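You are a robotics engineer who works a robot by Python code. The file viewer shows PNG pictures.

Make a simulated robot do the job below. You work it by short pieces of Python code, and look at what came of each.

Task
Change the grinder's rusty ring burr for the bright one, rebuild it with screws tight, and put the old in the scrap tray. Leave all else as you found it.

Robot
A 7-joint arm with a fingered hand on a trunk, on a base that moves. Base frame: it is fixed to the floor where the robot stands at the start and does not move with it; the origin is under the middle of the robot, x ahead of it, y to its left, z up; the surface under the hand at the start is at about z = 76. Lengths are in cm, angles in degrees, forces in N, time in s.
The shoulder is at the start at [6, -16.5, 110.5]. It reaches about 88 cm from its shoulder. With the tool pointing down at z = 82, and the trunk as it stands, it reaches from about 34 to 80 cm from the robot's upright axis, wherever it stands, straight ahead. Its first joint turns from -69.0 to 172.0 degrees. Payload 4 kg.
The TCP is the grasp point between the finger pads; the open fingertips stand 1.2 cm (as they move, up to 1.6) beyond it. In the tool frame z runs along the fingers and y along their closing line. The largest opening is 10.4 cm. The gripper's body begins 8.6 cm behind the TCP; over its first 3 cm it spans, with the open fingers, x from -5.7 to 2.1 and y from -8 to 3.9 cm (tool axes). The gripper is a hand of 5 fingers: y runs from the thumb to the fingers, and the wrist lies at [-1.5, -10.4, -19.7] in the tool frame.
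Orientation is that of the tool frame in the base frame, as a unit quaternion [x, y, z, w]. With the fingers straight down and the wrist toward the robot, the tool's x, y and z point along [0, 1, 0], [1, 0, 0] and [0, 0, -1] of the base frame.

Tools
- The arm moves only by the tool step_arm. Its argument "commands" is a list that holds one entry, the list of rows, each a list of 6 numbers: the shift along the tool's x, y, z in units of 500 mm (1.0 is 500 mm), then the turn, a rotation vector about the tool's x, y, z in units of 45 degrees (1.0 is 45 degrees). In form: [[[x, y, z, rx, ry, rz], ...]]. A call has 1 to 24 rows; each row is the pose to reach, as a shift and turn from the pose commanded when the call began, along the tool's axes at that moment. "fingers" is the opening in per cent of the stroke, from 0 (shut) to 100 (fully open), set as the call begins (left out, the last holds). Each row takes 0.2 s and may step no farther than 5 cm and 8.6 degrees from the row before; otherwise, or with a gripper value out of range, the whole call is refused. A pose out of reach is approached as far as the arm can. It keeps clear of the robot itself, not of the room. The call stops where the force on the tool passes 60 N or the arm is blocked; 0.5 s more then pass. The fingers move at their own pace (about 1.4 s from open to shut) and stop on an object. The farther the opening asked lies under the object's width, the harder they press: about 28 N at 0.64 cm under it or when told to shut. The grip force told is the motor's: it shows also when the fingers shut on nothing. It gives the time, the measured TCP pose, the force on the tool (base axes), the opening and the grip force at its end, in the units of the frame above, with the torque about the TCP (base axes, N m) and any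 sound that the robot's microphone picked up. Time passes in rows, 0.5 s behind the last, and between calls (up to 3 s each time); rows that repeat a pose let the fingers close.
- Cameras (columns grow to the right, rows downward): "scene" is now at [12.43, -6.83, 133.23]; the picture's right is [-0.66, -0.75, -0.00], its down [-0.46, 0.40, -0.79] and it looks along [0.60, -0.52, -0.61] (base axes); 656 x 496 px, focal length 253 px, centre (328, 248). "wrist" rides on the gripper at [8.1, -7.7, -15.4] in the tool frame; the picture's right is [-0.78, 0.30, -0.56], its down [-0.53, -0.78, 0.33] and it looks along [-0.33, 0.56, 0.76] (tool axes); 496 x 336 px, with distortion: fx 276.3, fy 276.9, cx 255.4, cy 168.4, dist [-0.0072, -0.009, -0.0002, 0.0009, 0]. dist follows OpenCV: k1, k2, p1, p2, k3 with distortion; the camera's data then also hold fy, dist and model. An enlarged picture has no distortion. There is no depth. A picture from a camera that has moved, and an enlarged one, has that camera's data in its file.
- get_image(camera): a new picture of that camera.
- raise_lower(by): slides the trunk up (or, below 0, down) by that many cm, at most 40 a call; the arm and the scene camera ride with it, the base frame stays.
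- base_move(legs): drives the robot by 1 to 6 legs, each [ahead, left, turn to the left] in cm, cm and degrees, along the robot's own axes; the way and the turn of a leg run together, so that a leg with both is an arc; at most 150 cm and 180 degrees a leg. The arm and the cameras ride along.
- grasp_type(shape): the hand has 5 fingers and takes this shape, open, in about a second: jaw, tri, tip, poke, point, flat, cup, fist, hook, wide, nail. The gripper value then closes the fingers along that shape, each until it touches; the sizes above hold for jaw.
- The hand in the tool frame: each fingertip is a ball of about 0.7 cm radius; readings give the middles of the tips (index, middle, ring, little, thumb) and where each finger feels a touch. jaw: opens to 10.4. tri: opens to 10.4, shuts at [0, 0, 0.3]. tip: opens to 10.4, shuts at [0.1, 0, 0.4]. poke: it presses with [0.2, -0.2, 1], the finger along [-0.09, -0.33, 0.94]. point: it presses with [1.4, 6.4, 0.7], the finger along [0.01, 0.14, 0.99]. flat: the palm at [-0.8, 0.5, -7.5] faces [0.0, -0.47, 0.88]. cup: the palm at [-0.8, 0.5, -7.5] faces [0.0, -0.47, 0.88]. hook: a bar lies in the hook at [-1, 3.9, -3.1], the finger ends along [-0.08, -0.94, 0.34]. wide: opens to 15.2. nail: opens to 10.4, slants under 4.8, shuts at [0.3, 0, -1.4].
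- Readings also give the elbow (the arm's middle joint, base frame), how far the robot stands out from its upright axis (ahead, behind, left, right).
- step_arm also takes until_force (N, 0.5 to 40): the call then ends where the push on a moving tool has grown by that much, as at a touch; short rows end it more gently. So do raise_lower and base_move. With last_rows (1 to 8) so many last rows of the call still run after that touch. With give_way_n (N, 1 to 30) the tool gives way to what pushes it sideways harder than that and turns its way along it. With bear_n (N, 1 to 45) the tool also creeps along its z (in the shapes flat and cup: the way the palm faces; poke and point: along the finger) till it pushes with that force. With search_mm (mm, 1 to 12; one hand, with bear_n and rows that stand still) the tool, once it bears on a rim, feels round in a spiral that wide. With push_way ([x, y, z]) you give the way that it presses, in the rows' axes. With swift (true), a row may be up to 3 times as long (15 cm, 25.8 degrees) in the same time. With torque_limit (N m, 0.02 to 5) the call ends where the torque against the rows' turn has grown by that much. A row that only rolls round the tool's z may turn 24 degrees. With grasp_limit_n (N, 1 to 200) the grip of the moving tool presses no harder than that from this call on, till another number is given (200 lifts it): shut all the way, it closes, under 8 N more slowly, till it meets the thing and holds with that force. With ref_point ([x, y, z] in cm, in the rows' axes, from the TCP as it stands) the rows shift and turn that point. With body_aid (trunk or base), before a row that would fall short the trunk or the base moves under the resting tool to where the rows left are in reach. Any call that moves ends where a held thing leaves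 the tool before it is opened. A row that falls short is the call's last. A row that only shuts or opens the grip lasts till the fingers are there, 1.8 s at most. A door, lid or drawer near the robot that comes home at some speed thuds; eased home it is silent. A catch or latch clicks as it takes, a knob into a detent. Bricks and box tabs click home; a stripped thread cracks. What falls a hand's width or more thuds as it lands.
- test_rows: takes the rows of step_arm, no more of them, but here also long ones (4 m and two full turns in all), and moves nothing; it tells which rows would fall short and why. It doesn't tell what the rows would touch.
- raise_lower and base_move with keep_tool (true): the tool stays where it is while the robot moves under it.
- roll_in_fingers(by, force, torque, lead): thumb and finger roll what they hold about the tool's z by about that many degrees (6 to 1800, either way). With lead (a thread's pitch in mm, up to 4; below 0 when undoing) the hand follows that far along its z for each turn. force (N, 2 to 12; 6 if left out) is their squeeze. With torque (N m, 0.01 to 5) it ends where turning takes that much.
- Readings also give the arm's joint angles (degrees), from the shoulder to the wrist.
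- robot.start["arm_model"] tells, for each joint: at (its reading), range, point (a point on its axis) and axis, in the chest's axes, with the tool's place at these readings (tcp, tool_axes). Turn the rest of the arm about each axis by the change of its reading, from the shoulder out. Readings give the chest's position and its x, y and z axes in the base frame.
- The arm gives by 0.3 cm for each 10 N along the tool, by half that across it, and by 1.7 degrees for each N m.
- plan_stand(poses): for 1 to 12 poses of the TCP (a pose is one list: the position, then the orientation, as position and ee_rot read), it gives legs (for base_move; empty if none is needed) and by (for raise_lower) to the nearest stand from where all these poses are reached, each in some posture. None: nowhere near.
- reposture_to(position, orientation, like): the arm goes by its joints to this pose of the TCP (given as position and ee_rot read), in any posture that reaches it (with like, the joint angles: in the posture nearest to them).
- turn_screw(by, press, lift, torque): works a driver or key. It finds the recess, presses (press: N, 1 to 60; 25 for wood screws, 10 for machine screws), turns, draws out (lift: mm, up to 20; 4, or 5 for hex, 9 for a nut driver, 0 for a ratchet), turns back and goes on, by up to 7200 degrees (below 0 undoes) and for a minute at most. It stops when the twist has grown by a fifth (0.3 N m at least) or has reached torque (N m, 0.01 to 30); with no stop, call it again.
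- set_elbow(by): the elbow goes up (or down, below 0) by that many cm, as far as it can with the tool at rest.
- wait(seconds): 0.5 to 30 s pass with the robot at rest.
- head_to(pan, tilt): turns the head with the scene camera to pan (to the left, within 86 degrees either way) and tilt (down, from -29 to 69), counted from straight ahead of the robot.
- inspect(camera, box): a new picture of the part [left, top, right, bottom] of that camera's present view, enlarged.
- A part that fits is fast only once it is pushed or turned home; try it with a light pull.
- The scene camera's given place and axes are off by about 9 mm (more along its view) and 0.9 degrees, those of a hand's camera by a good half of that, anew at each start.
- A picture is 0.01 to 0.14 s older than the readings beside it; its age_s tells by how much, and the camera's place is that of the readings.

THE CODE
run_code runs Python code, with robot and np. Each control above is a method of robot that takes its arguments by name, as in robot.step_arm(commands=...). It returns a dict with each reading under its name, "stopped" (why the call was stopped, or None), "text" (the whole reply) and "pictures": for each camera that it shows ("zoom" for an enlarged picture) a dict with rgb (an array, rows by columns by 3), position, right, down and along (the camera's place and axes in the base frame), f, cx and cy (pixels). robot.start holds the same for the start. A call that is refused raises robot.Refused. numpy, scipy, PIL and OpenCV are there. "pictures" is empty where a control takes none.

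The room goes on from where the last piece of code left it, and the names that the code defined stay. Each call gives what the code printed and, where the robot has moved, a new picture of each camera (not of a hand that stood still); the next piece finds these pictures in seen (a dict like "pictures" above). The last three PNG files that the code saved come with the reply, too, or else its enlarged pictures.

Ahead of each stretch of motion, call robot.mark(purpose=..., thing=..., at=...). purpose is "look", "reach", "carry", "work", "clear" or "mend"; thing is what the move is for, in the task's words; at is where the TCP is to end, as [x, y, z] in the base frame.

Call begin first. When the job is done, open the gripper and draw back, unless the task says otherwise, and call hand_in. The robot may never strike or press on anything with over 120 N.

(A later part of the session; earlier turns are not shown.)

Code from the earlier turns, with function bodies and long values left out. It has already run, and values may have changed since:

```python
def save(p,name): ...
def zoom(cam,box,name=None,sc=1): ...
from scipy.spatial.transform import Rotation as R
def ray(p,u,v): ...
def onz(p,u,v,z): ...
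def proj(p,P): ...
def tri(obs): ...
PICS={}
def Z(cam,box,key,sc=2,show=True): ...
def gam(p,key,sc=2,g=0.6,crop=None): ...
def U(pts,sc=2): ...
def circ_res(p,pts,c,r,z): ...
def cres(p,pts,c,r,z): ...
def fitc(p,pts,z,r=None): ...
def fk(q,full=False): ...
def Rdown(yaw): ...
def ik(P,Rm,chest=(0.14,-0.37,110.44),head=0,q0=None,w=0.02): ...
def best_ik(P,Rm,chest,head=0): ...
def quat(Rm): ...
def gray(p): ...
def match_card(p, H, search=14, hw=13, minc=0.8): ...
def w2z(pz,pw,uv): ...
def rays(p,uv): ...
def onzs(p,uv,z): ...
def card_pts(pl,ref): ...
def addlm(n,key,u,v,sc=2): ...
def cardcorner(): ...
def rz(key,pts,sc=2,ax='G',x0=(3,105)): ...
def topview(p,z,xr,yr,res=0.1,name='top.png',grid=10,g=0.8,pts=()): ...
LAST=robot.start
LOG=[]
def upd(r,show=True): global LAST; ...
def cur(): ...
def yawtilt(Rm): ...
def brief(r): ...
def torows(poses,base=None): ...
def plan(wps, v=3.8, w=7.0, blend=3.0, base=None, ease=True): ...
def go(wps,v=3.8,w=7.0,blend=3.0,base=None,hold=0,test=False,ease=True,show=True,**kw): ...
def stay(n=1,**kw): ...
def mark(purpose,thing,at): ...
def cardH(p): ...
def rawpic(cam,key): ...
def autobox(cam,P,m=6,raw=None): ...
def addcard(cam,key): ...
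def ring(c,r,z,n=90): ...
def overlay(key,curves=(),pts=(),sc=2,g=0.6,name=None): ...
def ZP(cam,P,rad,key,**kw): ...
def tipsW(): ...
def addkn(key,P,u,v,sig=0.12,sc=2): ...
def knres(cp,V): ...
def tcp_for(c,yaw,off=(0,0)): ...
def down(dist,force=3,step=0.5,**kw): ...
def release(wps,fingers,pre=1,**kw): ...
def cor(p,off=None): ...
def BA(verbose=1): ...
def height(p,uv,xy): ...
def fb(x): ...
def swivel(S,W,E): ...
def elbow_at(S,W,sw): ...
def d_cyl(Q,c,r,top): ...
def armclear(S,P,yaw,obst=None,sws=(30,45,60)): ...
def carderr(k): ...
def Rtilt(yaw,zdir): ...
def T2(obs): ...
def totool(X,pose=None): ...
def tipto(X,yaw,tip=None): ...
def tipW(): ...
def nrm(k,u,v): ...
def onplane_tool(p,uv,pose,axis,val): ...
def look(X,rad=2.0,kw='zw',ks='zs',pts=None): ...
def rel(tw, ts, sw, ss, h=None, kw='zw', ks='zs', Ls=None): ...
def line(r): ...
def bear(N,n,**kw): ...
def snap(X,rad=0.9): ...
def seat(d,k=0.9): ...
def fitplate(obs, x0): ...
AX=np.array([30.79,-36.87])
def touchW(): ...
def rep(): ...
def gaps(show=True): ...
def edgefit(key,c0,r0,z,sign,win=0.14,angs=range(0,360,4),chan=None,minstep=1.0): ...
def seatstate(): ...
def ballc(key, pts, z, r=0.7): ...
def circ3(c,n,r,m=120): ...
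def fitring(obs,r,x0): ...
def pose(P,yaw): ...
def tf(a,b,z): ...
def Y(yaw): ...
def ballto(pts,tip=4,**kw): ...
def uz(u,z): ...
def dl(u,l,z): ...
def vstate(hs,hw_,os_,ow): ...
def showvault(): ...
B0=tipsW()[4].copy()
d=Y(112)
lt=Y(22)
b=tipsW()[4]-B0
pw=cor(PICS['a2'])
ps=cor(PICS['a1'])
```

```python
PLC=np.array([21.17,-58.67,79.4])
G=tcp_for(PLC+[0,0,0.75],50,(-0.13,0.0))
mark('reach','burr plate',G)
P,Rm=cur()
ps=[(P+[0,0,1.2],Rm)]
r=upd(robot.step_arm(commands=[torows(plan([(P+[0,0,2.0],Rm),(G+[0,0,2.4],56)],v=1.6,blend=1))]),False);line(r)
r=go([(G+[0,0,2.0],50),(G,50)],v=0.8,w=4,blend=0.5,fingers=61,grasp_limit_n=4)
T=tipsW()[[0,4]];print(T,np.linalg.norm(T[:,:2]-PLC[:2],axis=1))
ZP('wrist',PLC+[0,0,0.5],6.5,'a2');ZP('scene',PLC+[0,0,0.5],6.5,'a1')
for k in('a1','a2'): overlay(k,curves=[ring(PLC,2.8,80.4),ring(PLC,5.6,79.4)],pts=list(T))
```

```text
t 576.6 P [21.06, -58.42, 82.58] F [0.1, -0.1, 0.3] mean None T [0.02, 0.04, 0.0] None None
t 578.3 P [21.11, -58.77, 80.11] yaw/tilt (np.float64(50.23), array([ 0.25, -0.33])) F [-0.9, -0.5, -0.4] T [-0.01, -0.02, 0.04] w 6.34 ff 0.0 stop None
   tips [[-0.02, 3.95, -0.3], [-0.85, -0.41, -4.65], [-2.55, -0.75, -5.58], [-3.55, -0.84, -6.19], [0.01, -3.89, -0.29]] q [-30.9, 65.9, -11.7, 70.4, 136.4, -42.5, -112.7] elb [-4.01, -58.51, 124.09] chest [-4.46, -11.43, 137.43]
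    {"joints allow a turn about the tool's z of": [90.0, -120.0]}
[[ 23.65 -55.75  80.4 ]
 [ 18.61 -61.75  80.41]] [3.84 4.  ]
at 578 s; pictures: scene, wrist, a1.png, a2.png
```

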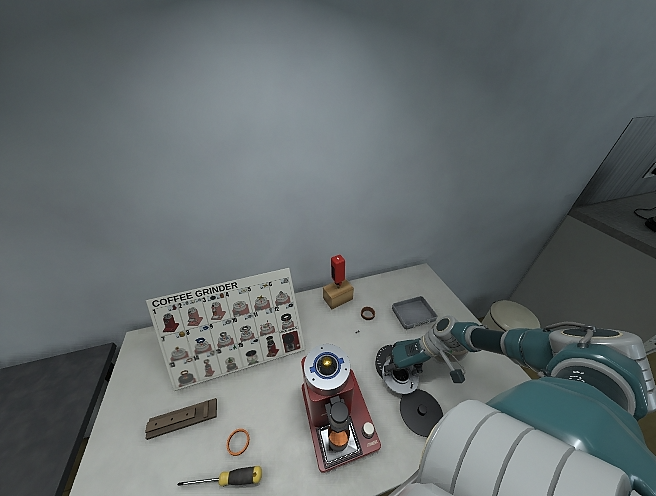

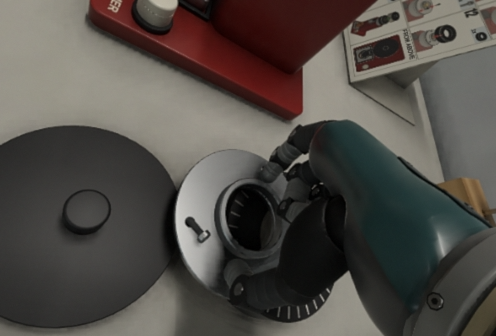

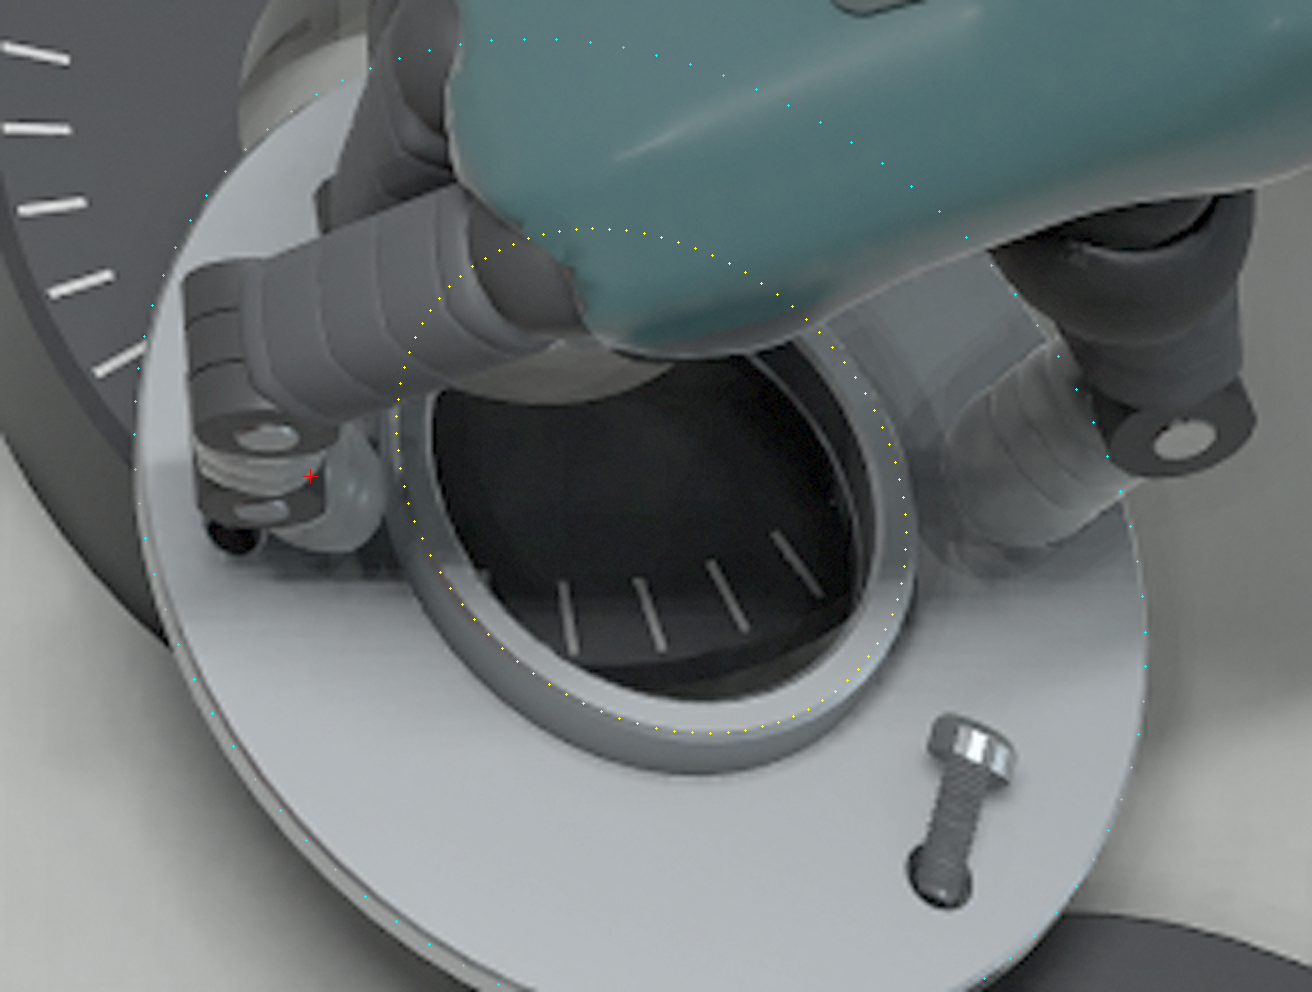

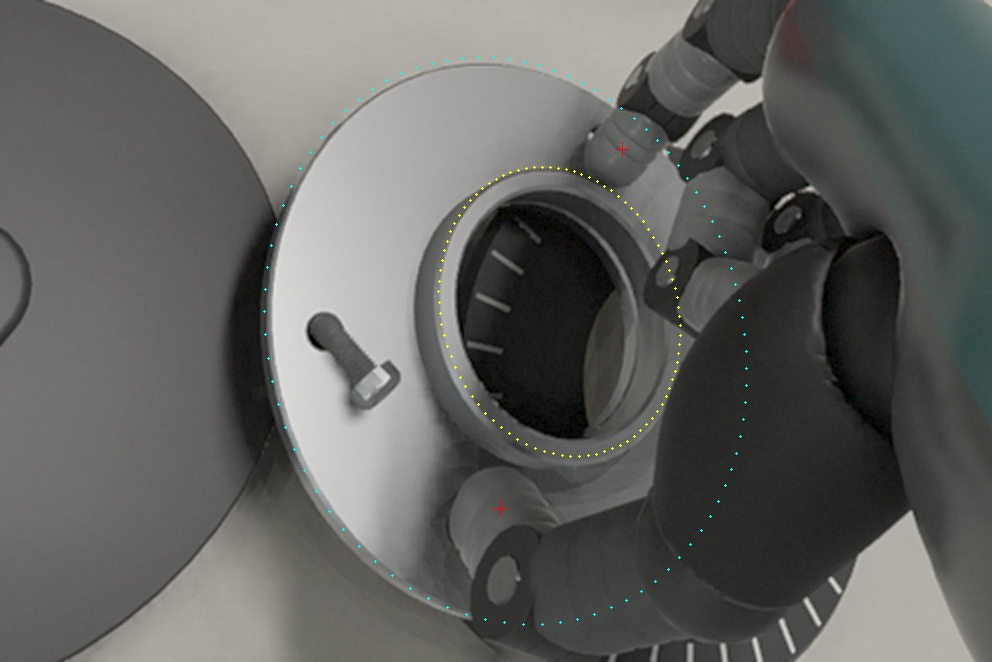

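```python
P,Rm=cur();P1=P+0.08*Rm[:,0]+0.04*Rm[:,1]
r=upd(robot.step_arm(commands=[torows([(P1-[0,0,z],Rm) for z in (0.25,0.5,0.68,0.7)])],fingers=52,grasp_limit_n=4))
r=bear(10,4);print(LAST['fingertips'][0],LAST['fingertips'][4],LAST.get('touch'),LAST['gripper_width'],LAST['finger_force'])
ZP('wrist',PLC+[0,0,0.5],6.5,'a2');ZP('scene',PLC+[0,0,0.5],6.5,'a1')
for k in('a1','a2'): overlay(k,curves=[ring(PLC,2.8,80.4),ring(PLC,5.6,79.4)])
```

```text
t 579.6 P [21.02, -58.69, 79.63] yaw/tilt (np.float64(50.38), array([ 0.25, -0.33])) F [-1.6, 0.1, 3.4] T [-0.1, 0.05, -0.02] w 5.68 ff 3.6 stop None
   tips [[-0.01, 3.37, -0.79], [-0.83, -0.36, -5.33], [-2.53, -0.75, -6.12], [-3.54, -0.81, -6.59], [-0.01, -3.46, -0.78]] q [-29.3, 65.0, -12.6, 69.5, 135.3, -42.7, -112.6] elb [-4.11, -58.09, 123.2] chest [-4.57, -11.4, 137.39]
    {'touch': [[-0.17, 2.94, -0.84], None, None, None, [-0.25, -3.13, -0.23]], "joints allow a turn about the tool's z of": [90.0, -120.0]}
  t 580.6 P [21.03, -58.7, 79.53] F [-0.4, 0.5, 10.9] mean [-0.85, 0.2, 7.59] T [-0.23, 0.1, 0.03] None None
[-0.01, 3.37, -0.79] [-0.01, -3.46, -0.78] [[-0.04, 2.94, -0.55], None, None, None, [-0.3, -3.28, -0.13]] 5.61 4.1
at 581 s; pictures: scene, wrist, a1.png, a2.png
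```

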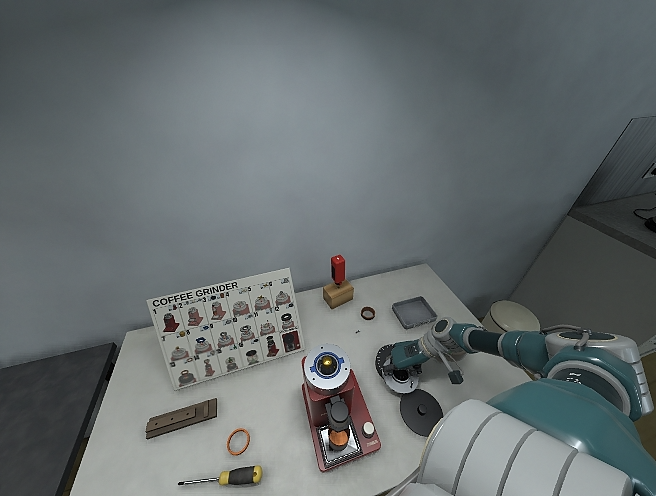

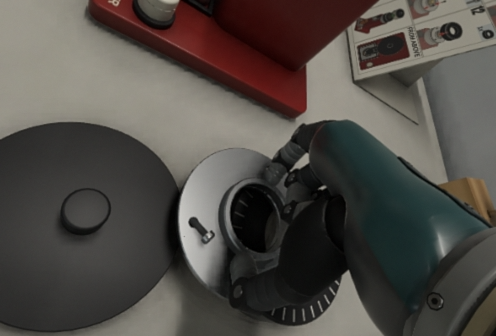

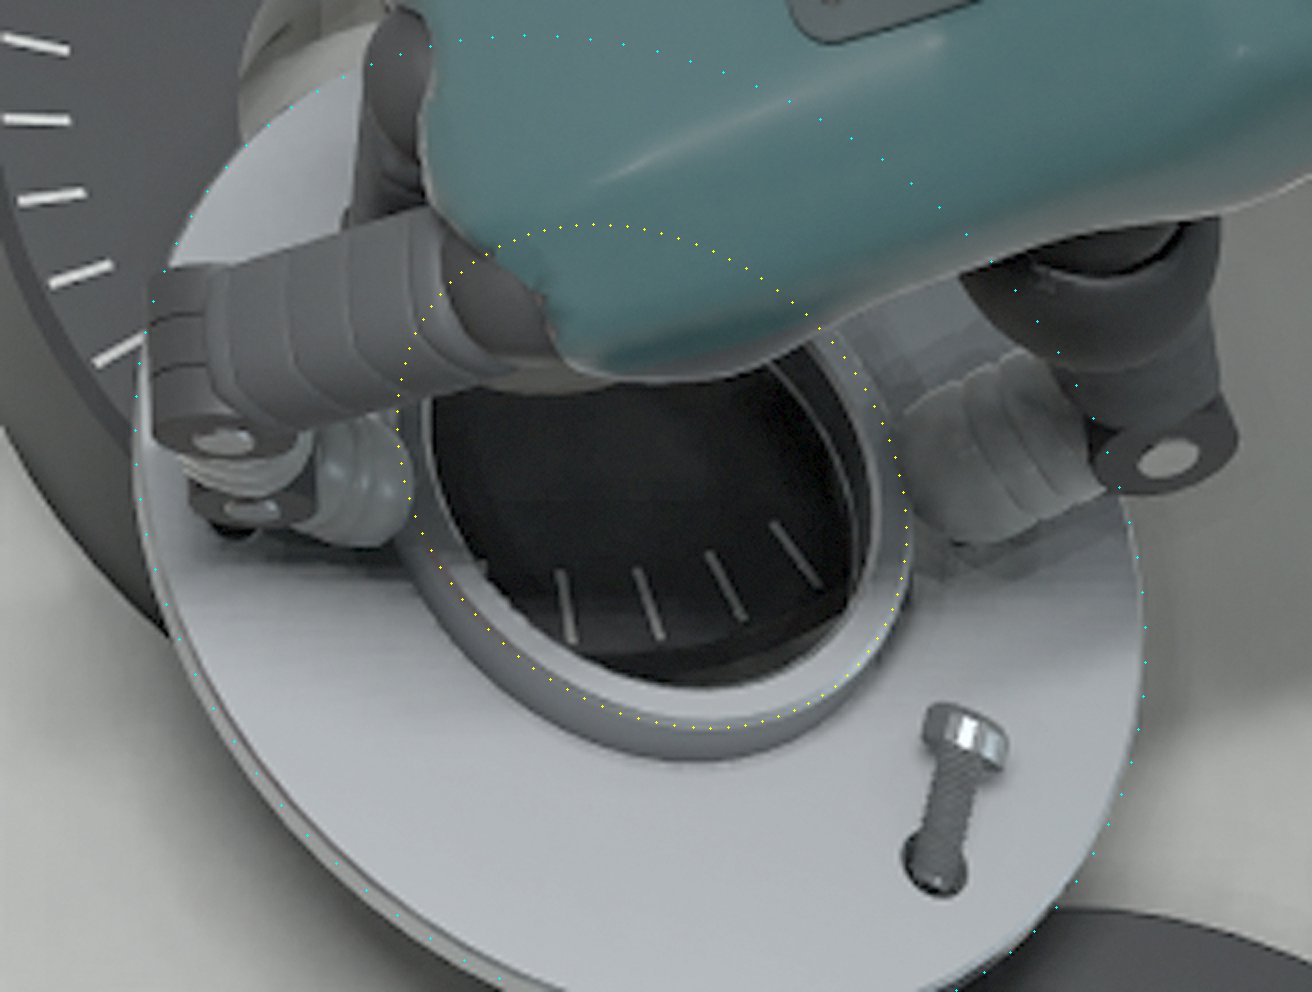

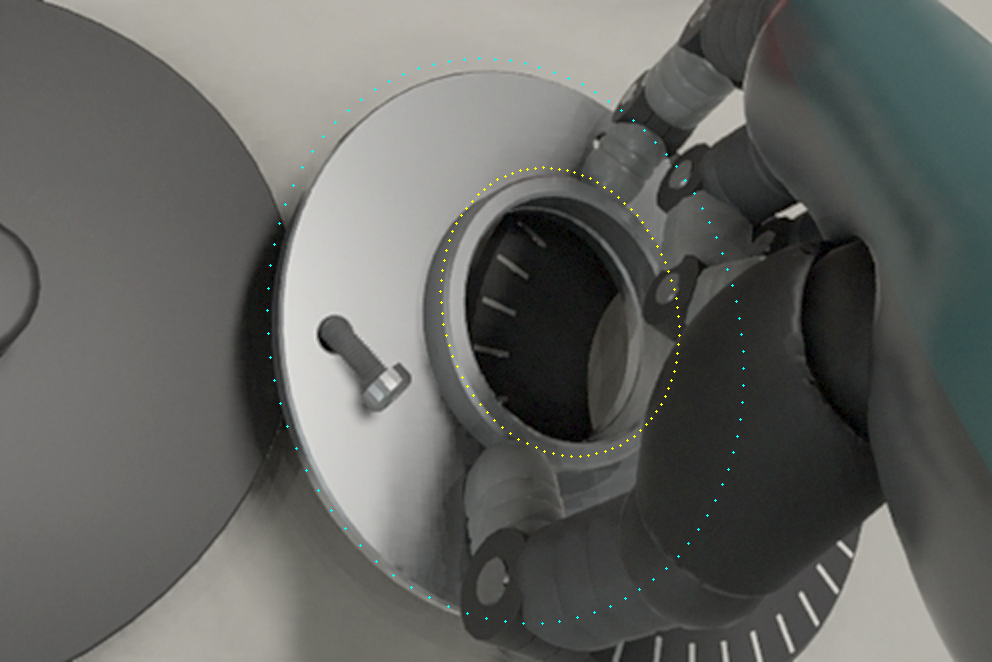

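```python
def pf(): print('  ',LAST['fingertips'][0],LAST['fingertips'][4],LAST.get('touch'),LAST['gripper_width'],LAST['finger_force'])
r=bear(11,6,fingers=51,grasp_limit_n=10);pf()
```

```text
t 582.4 P [21.12, -58.78, 79.42] F [-0.1, -0.4, 10.3] mean [-0.16, 0.09, 9.77] T [-0.1, 0.05, 0.0] None None
   [0.14, 3.22, -0.9] [0.06, -3.6, -1.02] [[0.02, 2.89, -0.7], None, None, None, [-0.15, -2.99, -0.51]] 5.42 6.3
at 582 s; pictures: scene, wrist
```

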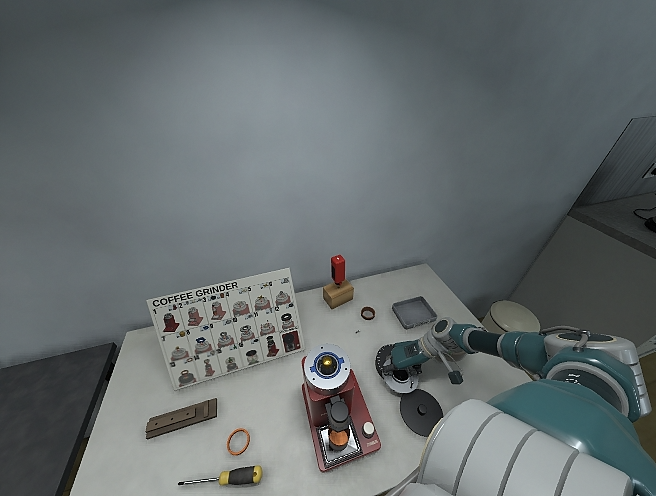

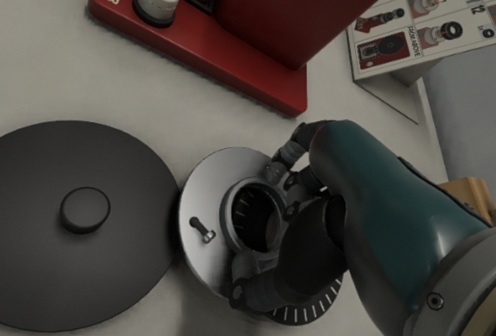

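```python
r=bear(10,4,fingers=44,grasp_limit_n=10);pf()
mark('carry','burr plate',cur()[0]+[0,0,1])
r=upd(robot.raise_lower(by=1.3),False);line(r);pf()
ZP('wrist',PLC+[0,0,1.2],6.5,'a2');ZP('scene',PLC+[0,0,1.2],6.5,'a1')
dz=cur()[0][2]-79.3
for k in('a1','a2'): overlay(k,curves=[ring(PLC,2.8,80.4+dz),ring(PLC,5.6,79.4+dz)])
```

```text
t 583.4 P [21.11, -58.77, 79.4] F [-1.7, 0.3, 10.6] mean [-0.01, 0.2, 9.17] T [-0.08, 0.09, 0.01] None None
   [0.07, 3.3, -1.05] [0.01, -3.47, -1.0] [[0.06, 2.8, -0.74], None, None, None, [-0.22, -3.05, -0.58]] 5.4 10.3
  t 584.2 P [21.05, -58.67, 80.13] F [0.3, -0.7, -1.4] mean None T [0.0, 0.02, -0.01] None None
   [-0.05, 3.26, -0.87] [0.01, -3.47, -1.0] [[-0.07, 2.91, -0.9], None, None, None, [0.12, -2.89, -0.95]] 5.45 9.9
at 584 s; pictures: scene, wrist, a1.png, a2.png
```

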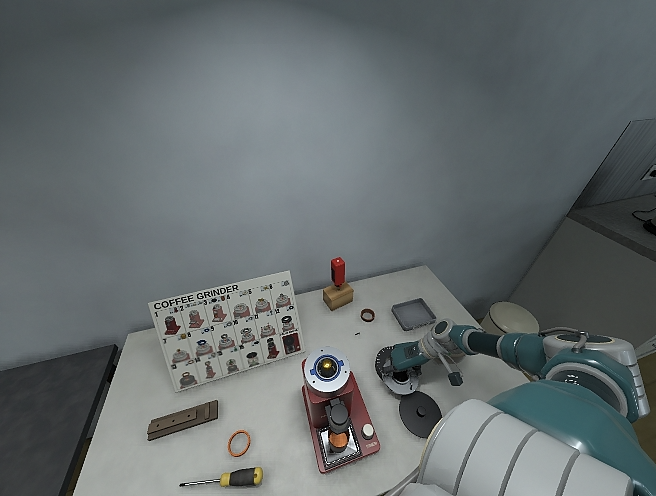

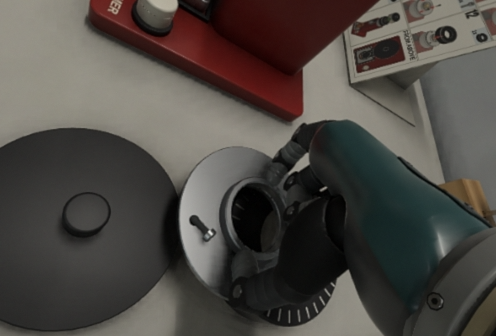

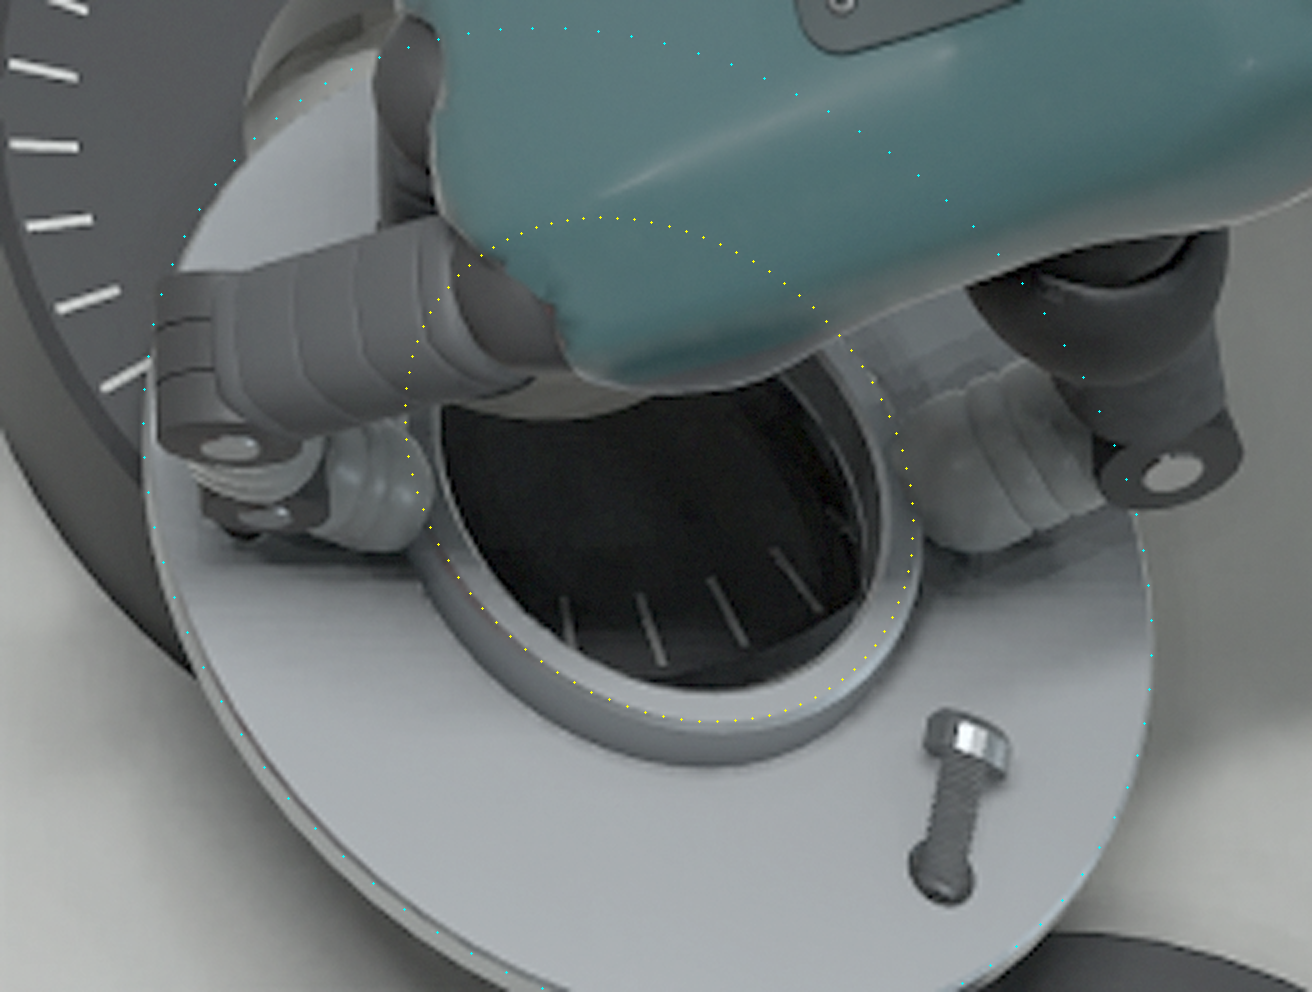

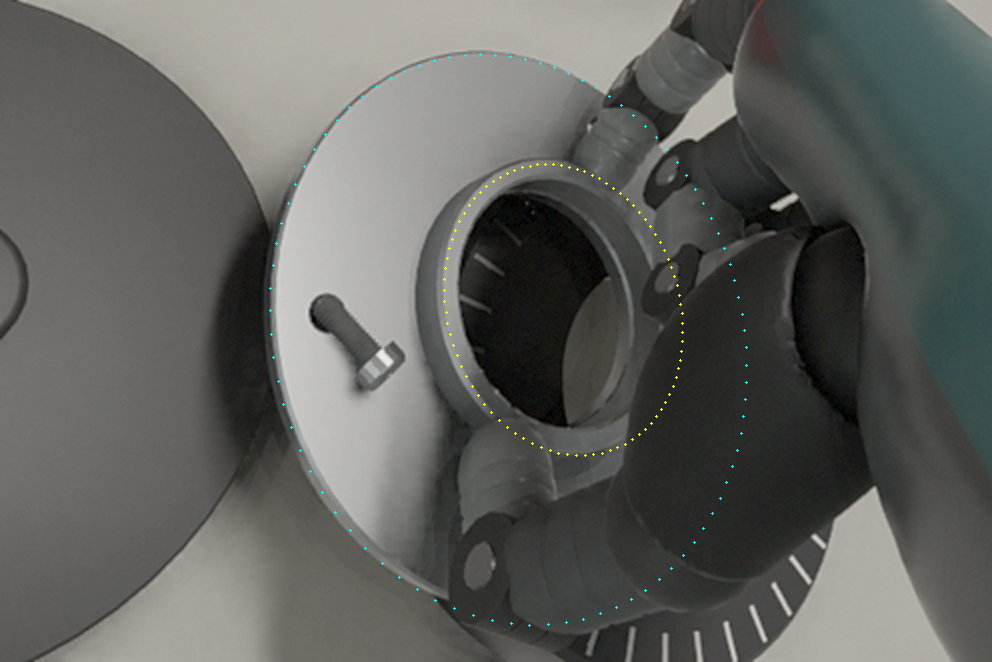

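```python
obs=[('a2',[(580,85),(480,53),(380,80),(310,160),(277,270),(283,390),(330,500),(400,570)],5.55,0),
('a2',[(575,183),(520,180),(475,215),(459,280),(468,350),(505,408),(560,427),(605,405),(622,340),(615,260)],2.44,1.0),
('a1',[(340,100),(250,155),(190,235),(158,480),(180,620),(260,770),(400,905),(520,970),(1010,945),(1100,840),(1145,690),(1145,560)],5.55,0),
('a1',[(440,430),(465,530),(540,625),(640,680),(730,688),(820,650),(875,570),(880,480),(845,385)],2.44,1.0)]
x,n,e=fitplate(obs,[21.2,-58.6,80.0,0,0]);P,Rm=cur();print(x,n,e,np.degrees(np.arccos(n[2])),'tool',(x[:3]-P)@Rm,n@Rm)
for k in('a1','a2'): overlay(k,curves=[circ3(x[:3],n,5.55),circ3(x[:3]+n,n,2.44)])
```

```text
[ 21.09 -58.61  80.15   0.02   0.04] [ 0.04 -0.02  1.  ] 0.2151141527118645 2.517733424733965 tool [ 0.    0.07 -0.02] [-0.05  0.01 -1.  ]
at 584 s; pictures: a1.png, a2.png
```

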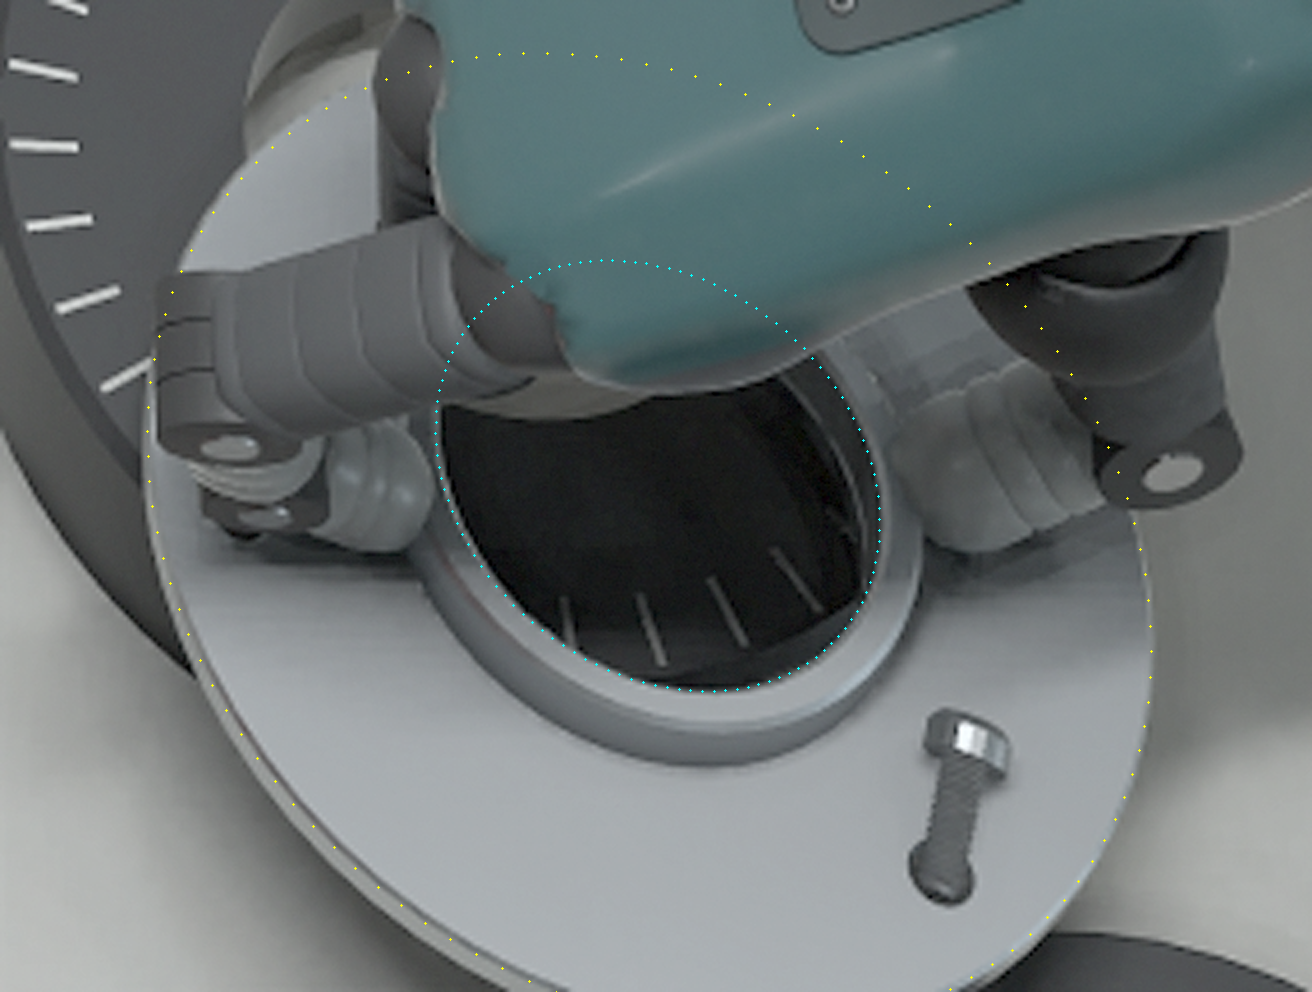

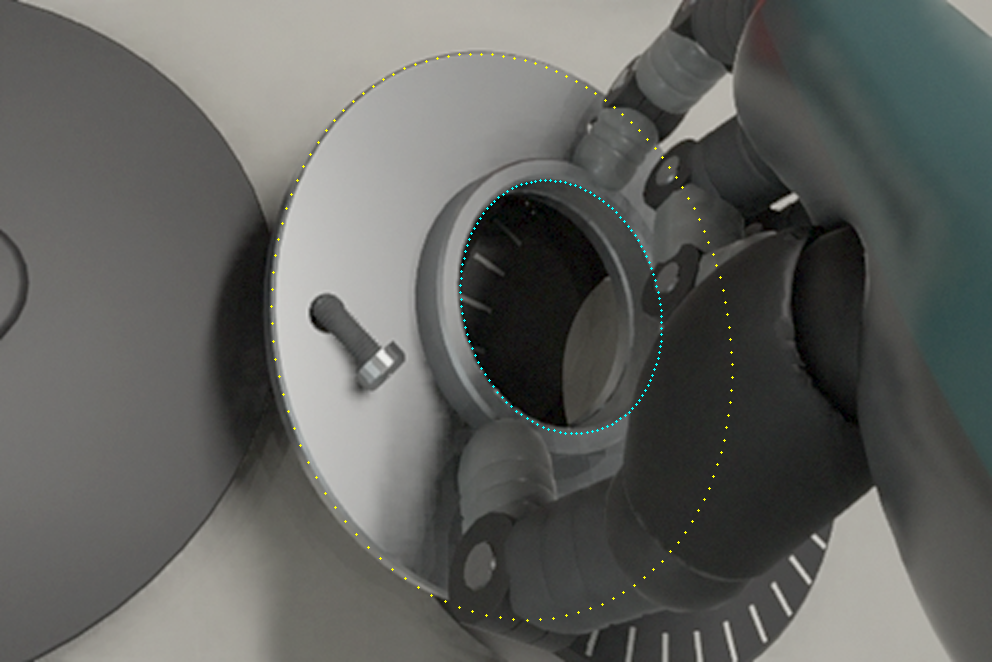

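```python
r=upd(robot.step_arm(commands=[[[0]*6]*6],fingers=40,grasp_limit_n=15),False);line(r);pf()
ZP('wrist',PLC+[0,0,1.2],6.5,'a2');ZP('scene',PLC+[0,0,1.2],6.5,'a1')
for k in('a1','a2'): overlay(k,curves=[circ3(x[:3],n,5.55),circ3(x[:3]+n,n,2.44)])
```

```text
t 585.6 P [21.07, -58.72, 80.16] F [0.0, 0.1, -0.7] mean [0.03, 0.14, -1.24] T [0.0, 0.0, -0.01] None None
   [-0.06, 3.28, -1.03] [0.09, -3.41, -0.95] [[-0.02, 2.93, -1.04], None, None, None, [0.08, -2.87, -0.93]] 5.42 15.0
at 586 s; pictures: scene, wrist, a1.png, a2.png
```

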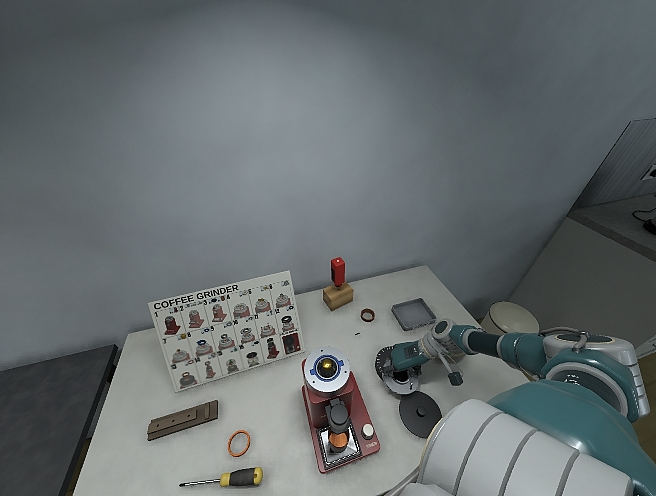

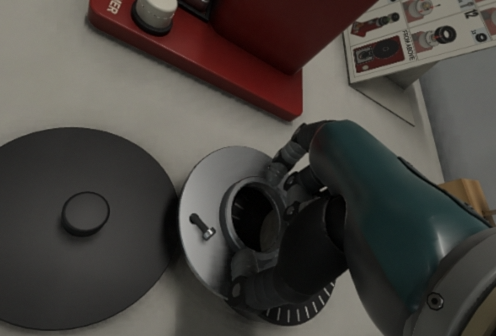

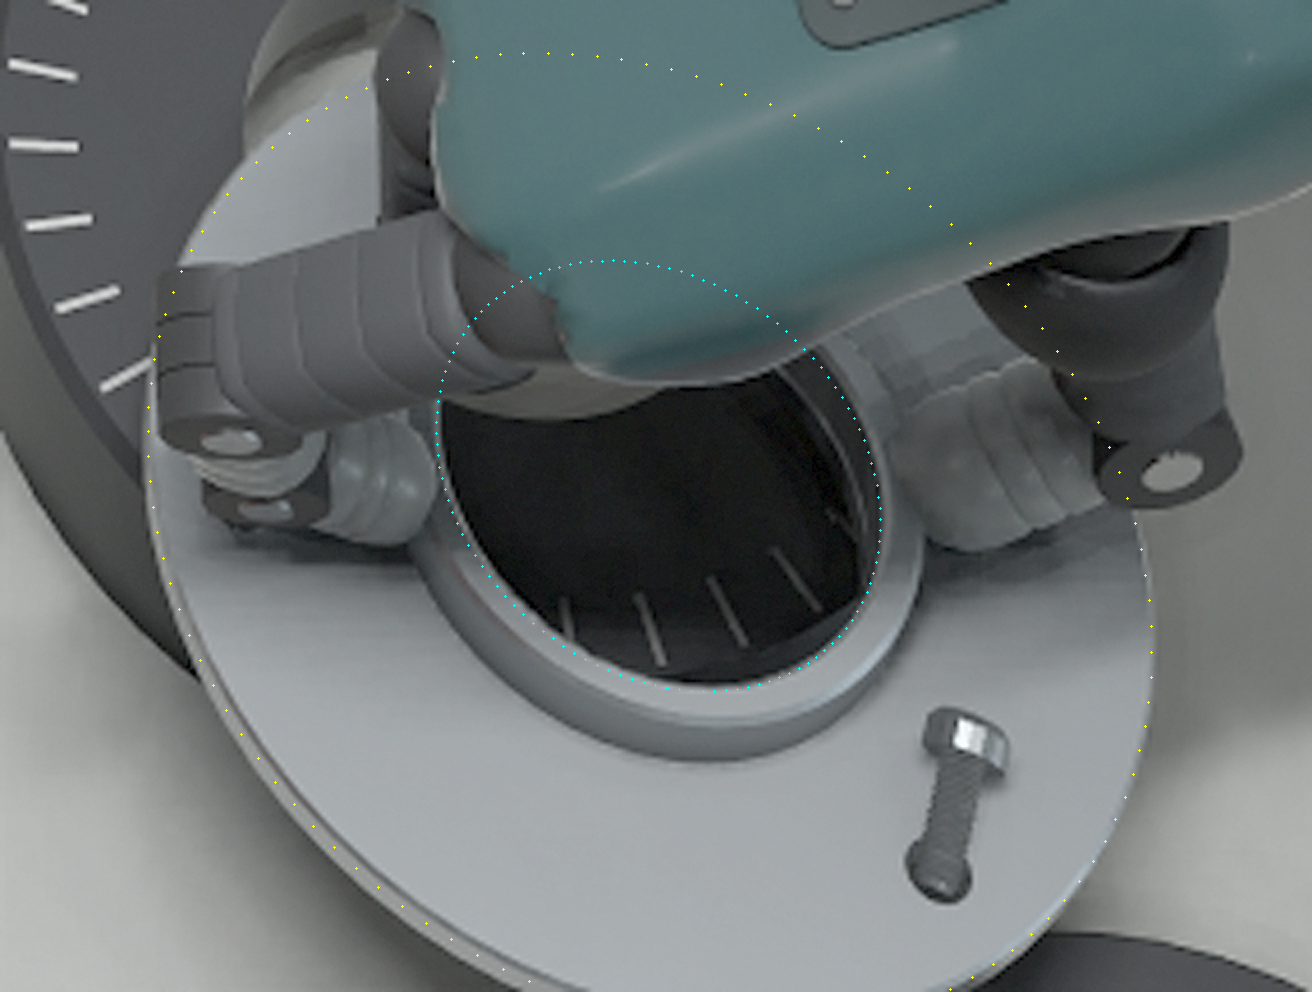

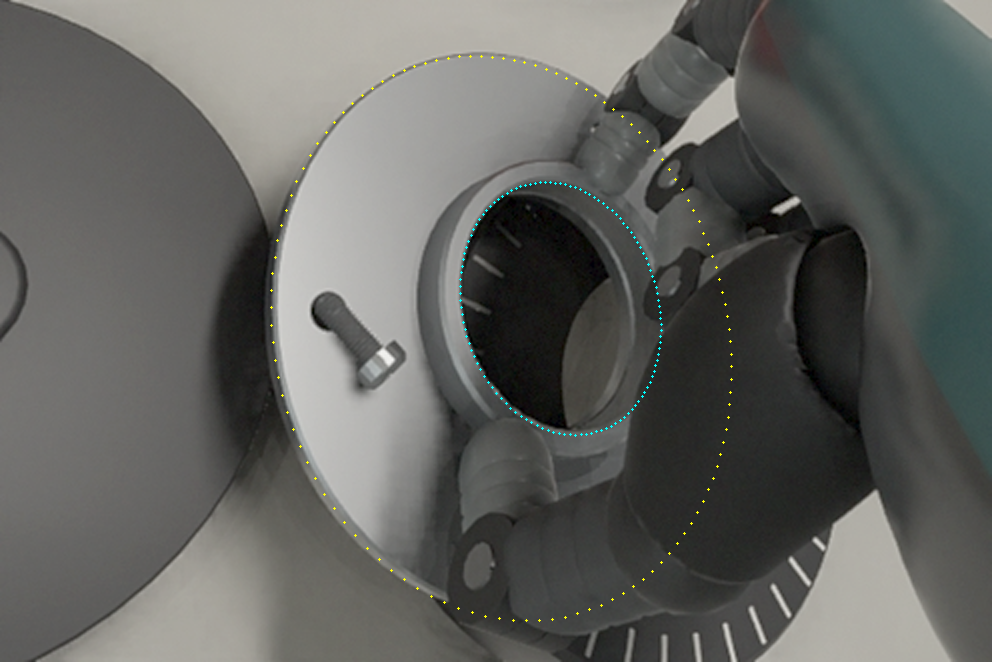

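```python
P,Rm=cur()
mark('carry','burr plate',[30.8,-36.9,101.5])
r=upd(robot.step_arm(commands=[torows([(P+[0,0,z],Rm) for z in (0.2,0.6,1.1,1.5,1.7)])]),False);line(r);pf()
P2,Rm2=cur();c=x[:3]+(P2-P)
ZP('wrist',c+[0,0,.5],6.5,'a2');ZP('scene',c+[0,0,.5],6.5,'a1')
for k in('a1','a2'): overlay(k,curves=[circ3(c,n,5.55),circ3(c+n,n,2.44)])
```

```text
t 586.9 P [21.01, -58.65, 81.92] F [-0.5, 0.1, -0.2] mean None T [0.01, -0.03, -0.04] None None
   [-0.06, 3.28, -1.03] [0.09, -3.41, -0.95] [[-0.08, 2.9, -0.95], None, None, None, [0.17, -2.92, -1.02]] 5.42 14.7
at 587 s; pictures: scene, wrist, a1.png, a2.png
```

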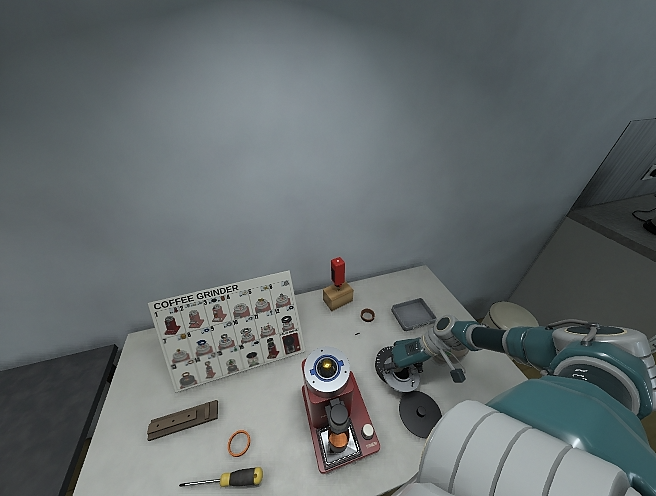

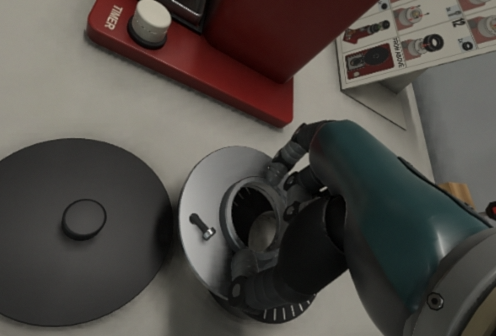

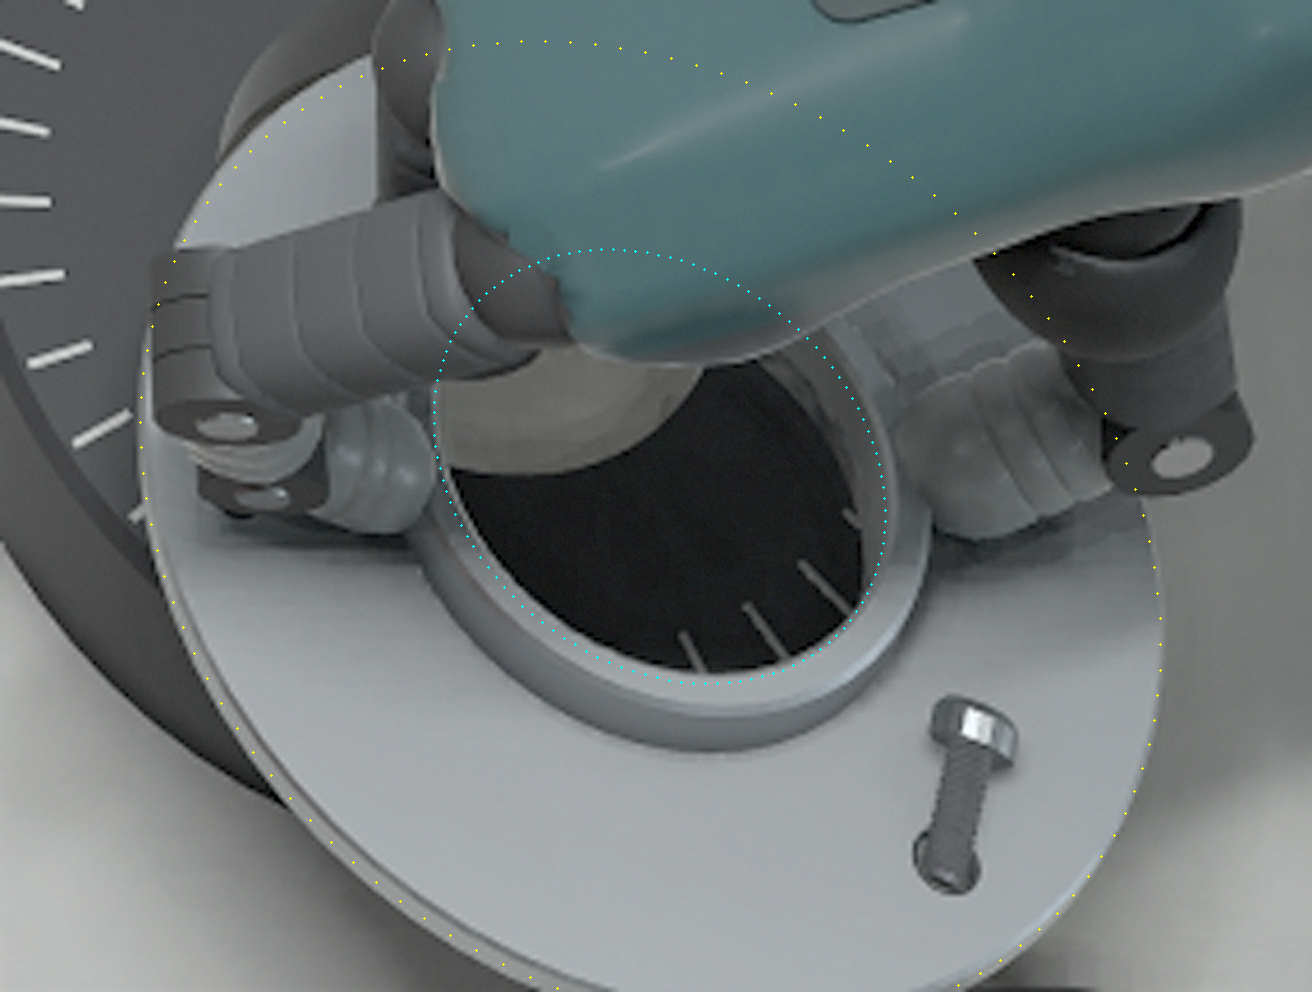

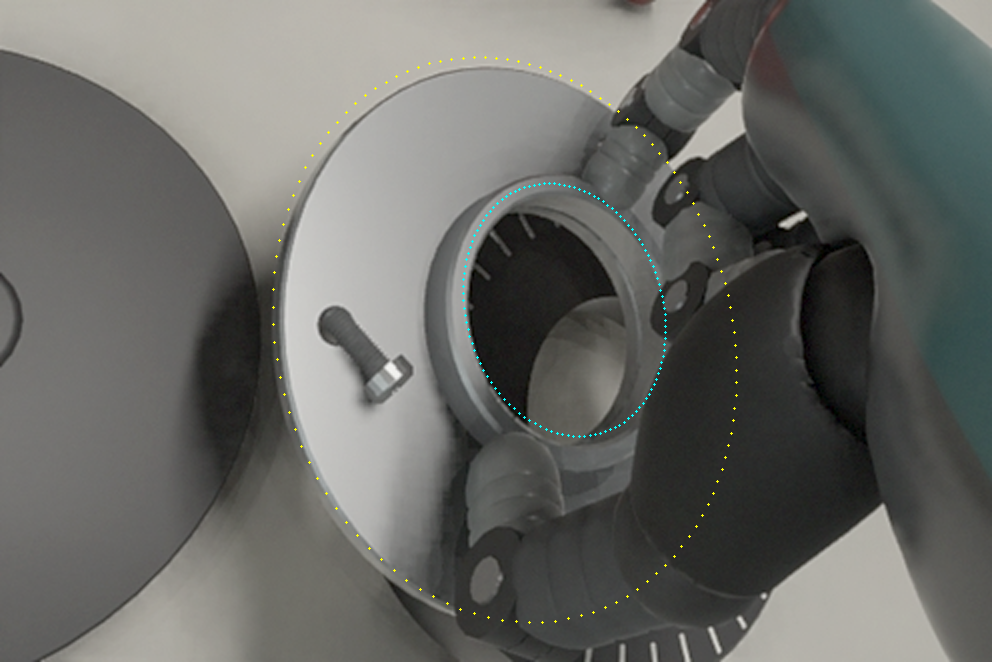

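```python
def smooth(wps,n,blend=6):
    ps=plan(wps,v=0.2,w=0.5,blend=blend,ease=False);P,Rm=cur();ps=[(P,Rm)]+ps
    s=(np.arange(1,n+1))/n;s=s-np.sin(2*np.pi*s)/(2*np.pi)*0.85
    out=[]
    for t in s*(len(ps)-1):
        i=min(int(t),len(ps)-2);f=t-i
        out.append((ps[i][0]*(1-f)+ps[i+1][0]*f,ps[i][1]@R.from_rotvec(f*R.from_matrix(ps[i][1].T@ps[i+1][1]).as_rotvec()).as_matrix()))
    return out
P,Rm=cur()
Rg=R.from_euler('z',44.9,degrees=True).as_matrix()@Rm
ps=smooth([(np.array([22.0,-55.5,105.2]),R.from_euler('z',20,degrees=True).as_matrix()@Rm),(np.array([30.8,-36.95,104.6]),Rg)],23,blend=6)
rows=torows(ps);t=robot.test_rows(commands=[rows]);print(t['text']);print(np.array([p for p,_ in ps]).round(1))
```

```text
every row is in reach
fingertips at the last pose, as now bent (base frame): [[30.7, -33.7, 105.6], [31.9, -37.2, 110.4], [33.6, -37.2, 111.1], [34.7, -37.3, 111.7], [31.2, -40.4, 105.6]]
[[ 21.  -58.6  82.2]
 [ 21.  -58.6  82.6]
 [ 21.1 -58.5  83.3]
 [ 21.1 -58.3  84.3]
 [ 21.2 -58.1  85.6]
 [ 21.2 -57.9  87.4]
 [ 21.3 -57.6  89.6]
 [ 21.5 -57.2  92.3]
 [ 21.6 -56.8  95.3]
 [ 21.7 -56.4  98.5]
 [ 22.  -55.7 101.7]
 [ 22.6 -54.2 103.8]
 [ 23.7 -51.9 104.9]
 [ 25.  -49.1 105. ]
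 [ 26.3 -46.4 104.9]
 [ 27.5 -44.  104.8]
 [ 28.4 -42.  104.8]
 [ 29.2 -40.3 104.7]
 [ 29.8 -39.1 104.7]
 [ 30.2 -38.2 104.6]
 [ 30.5 -37.6 104.6]
 [ 30.7 -37.2 104.6]
 [ 30.8 -37.  104.6]]
at 587 s; pictures: scene, wrist
```

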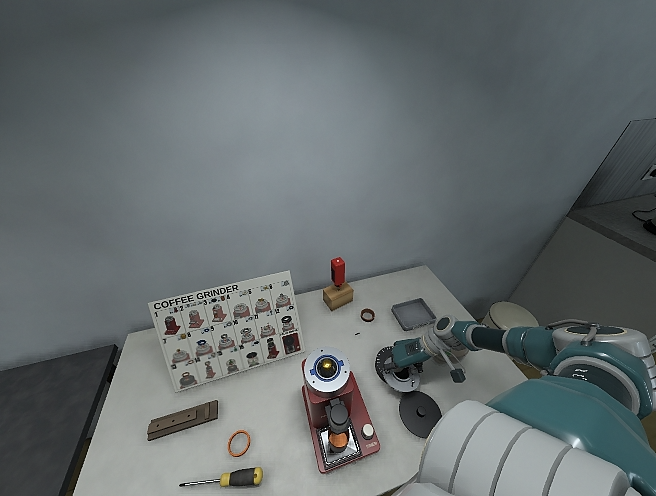

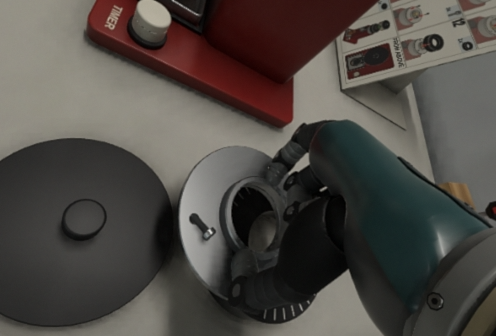

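```python
r=upd(robot.step_arm(commands=[rows]));pf()
P,Rm=cur()
ZP('wrist',P-[0,0,2],7.5,'a2');ZP('scene',P-[0,0,2],7.5,'a1')
for k in('a1','a2'): overlay(k,curves=[ring(AX,5.6,99.55),ring(P,5.55,P[2])])
```

```text
t 592.3 P [30.97, -37.02, 104.61] yaw/tilt (np.float64(95.04), array([0.33, 0.24])) F [1.0, 0.5, -0.8] T [-0.01, 0.05, 0.01] w 5.4 ff 15.3 stop None
   tips [[-0.01, 3.17, -0.99], [-0.94, -0.28, -5.8], [-2.56, -0.37, -6.49], [-3.73, -0.57, -7.08], [0.03, -3.39, -0.99]] q [1.5, 71.3, -14.5, 112.9, 103.2, -73.7, -75.0] elb [3.84, -59.66, 127.5] chest [-4.38, -11.48, 138.79]
    {'touch': [[0.03, 2.87, -1.07], None, None, None, [0.14, -2.85, -0.99]], "joints allow a turn about the tool's z of": [150.0, -140.0]}
   [-0.01, 3.17, -0.99] [0.03, -3.39, -0.99] [[0.03, 2.87, -1.07], None, None, None, [0.14, -2.85, -0.99]] 5.4 15.3
at 592 s; pictures: scene, wrist, a1.png, a2.png
```

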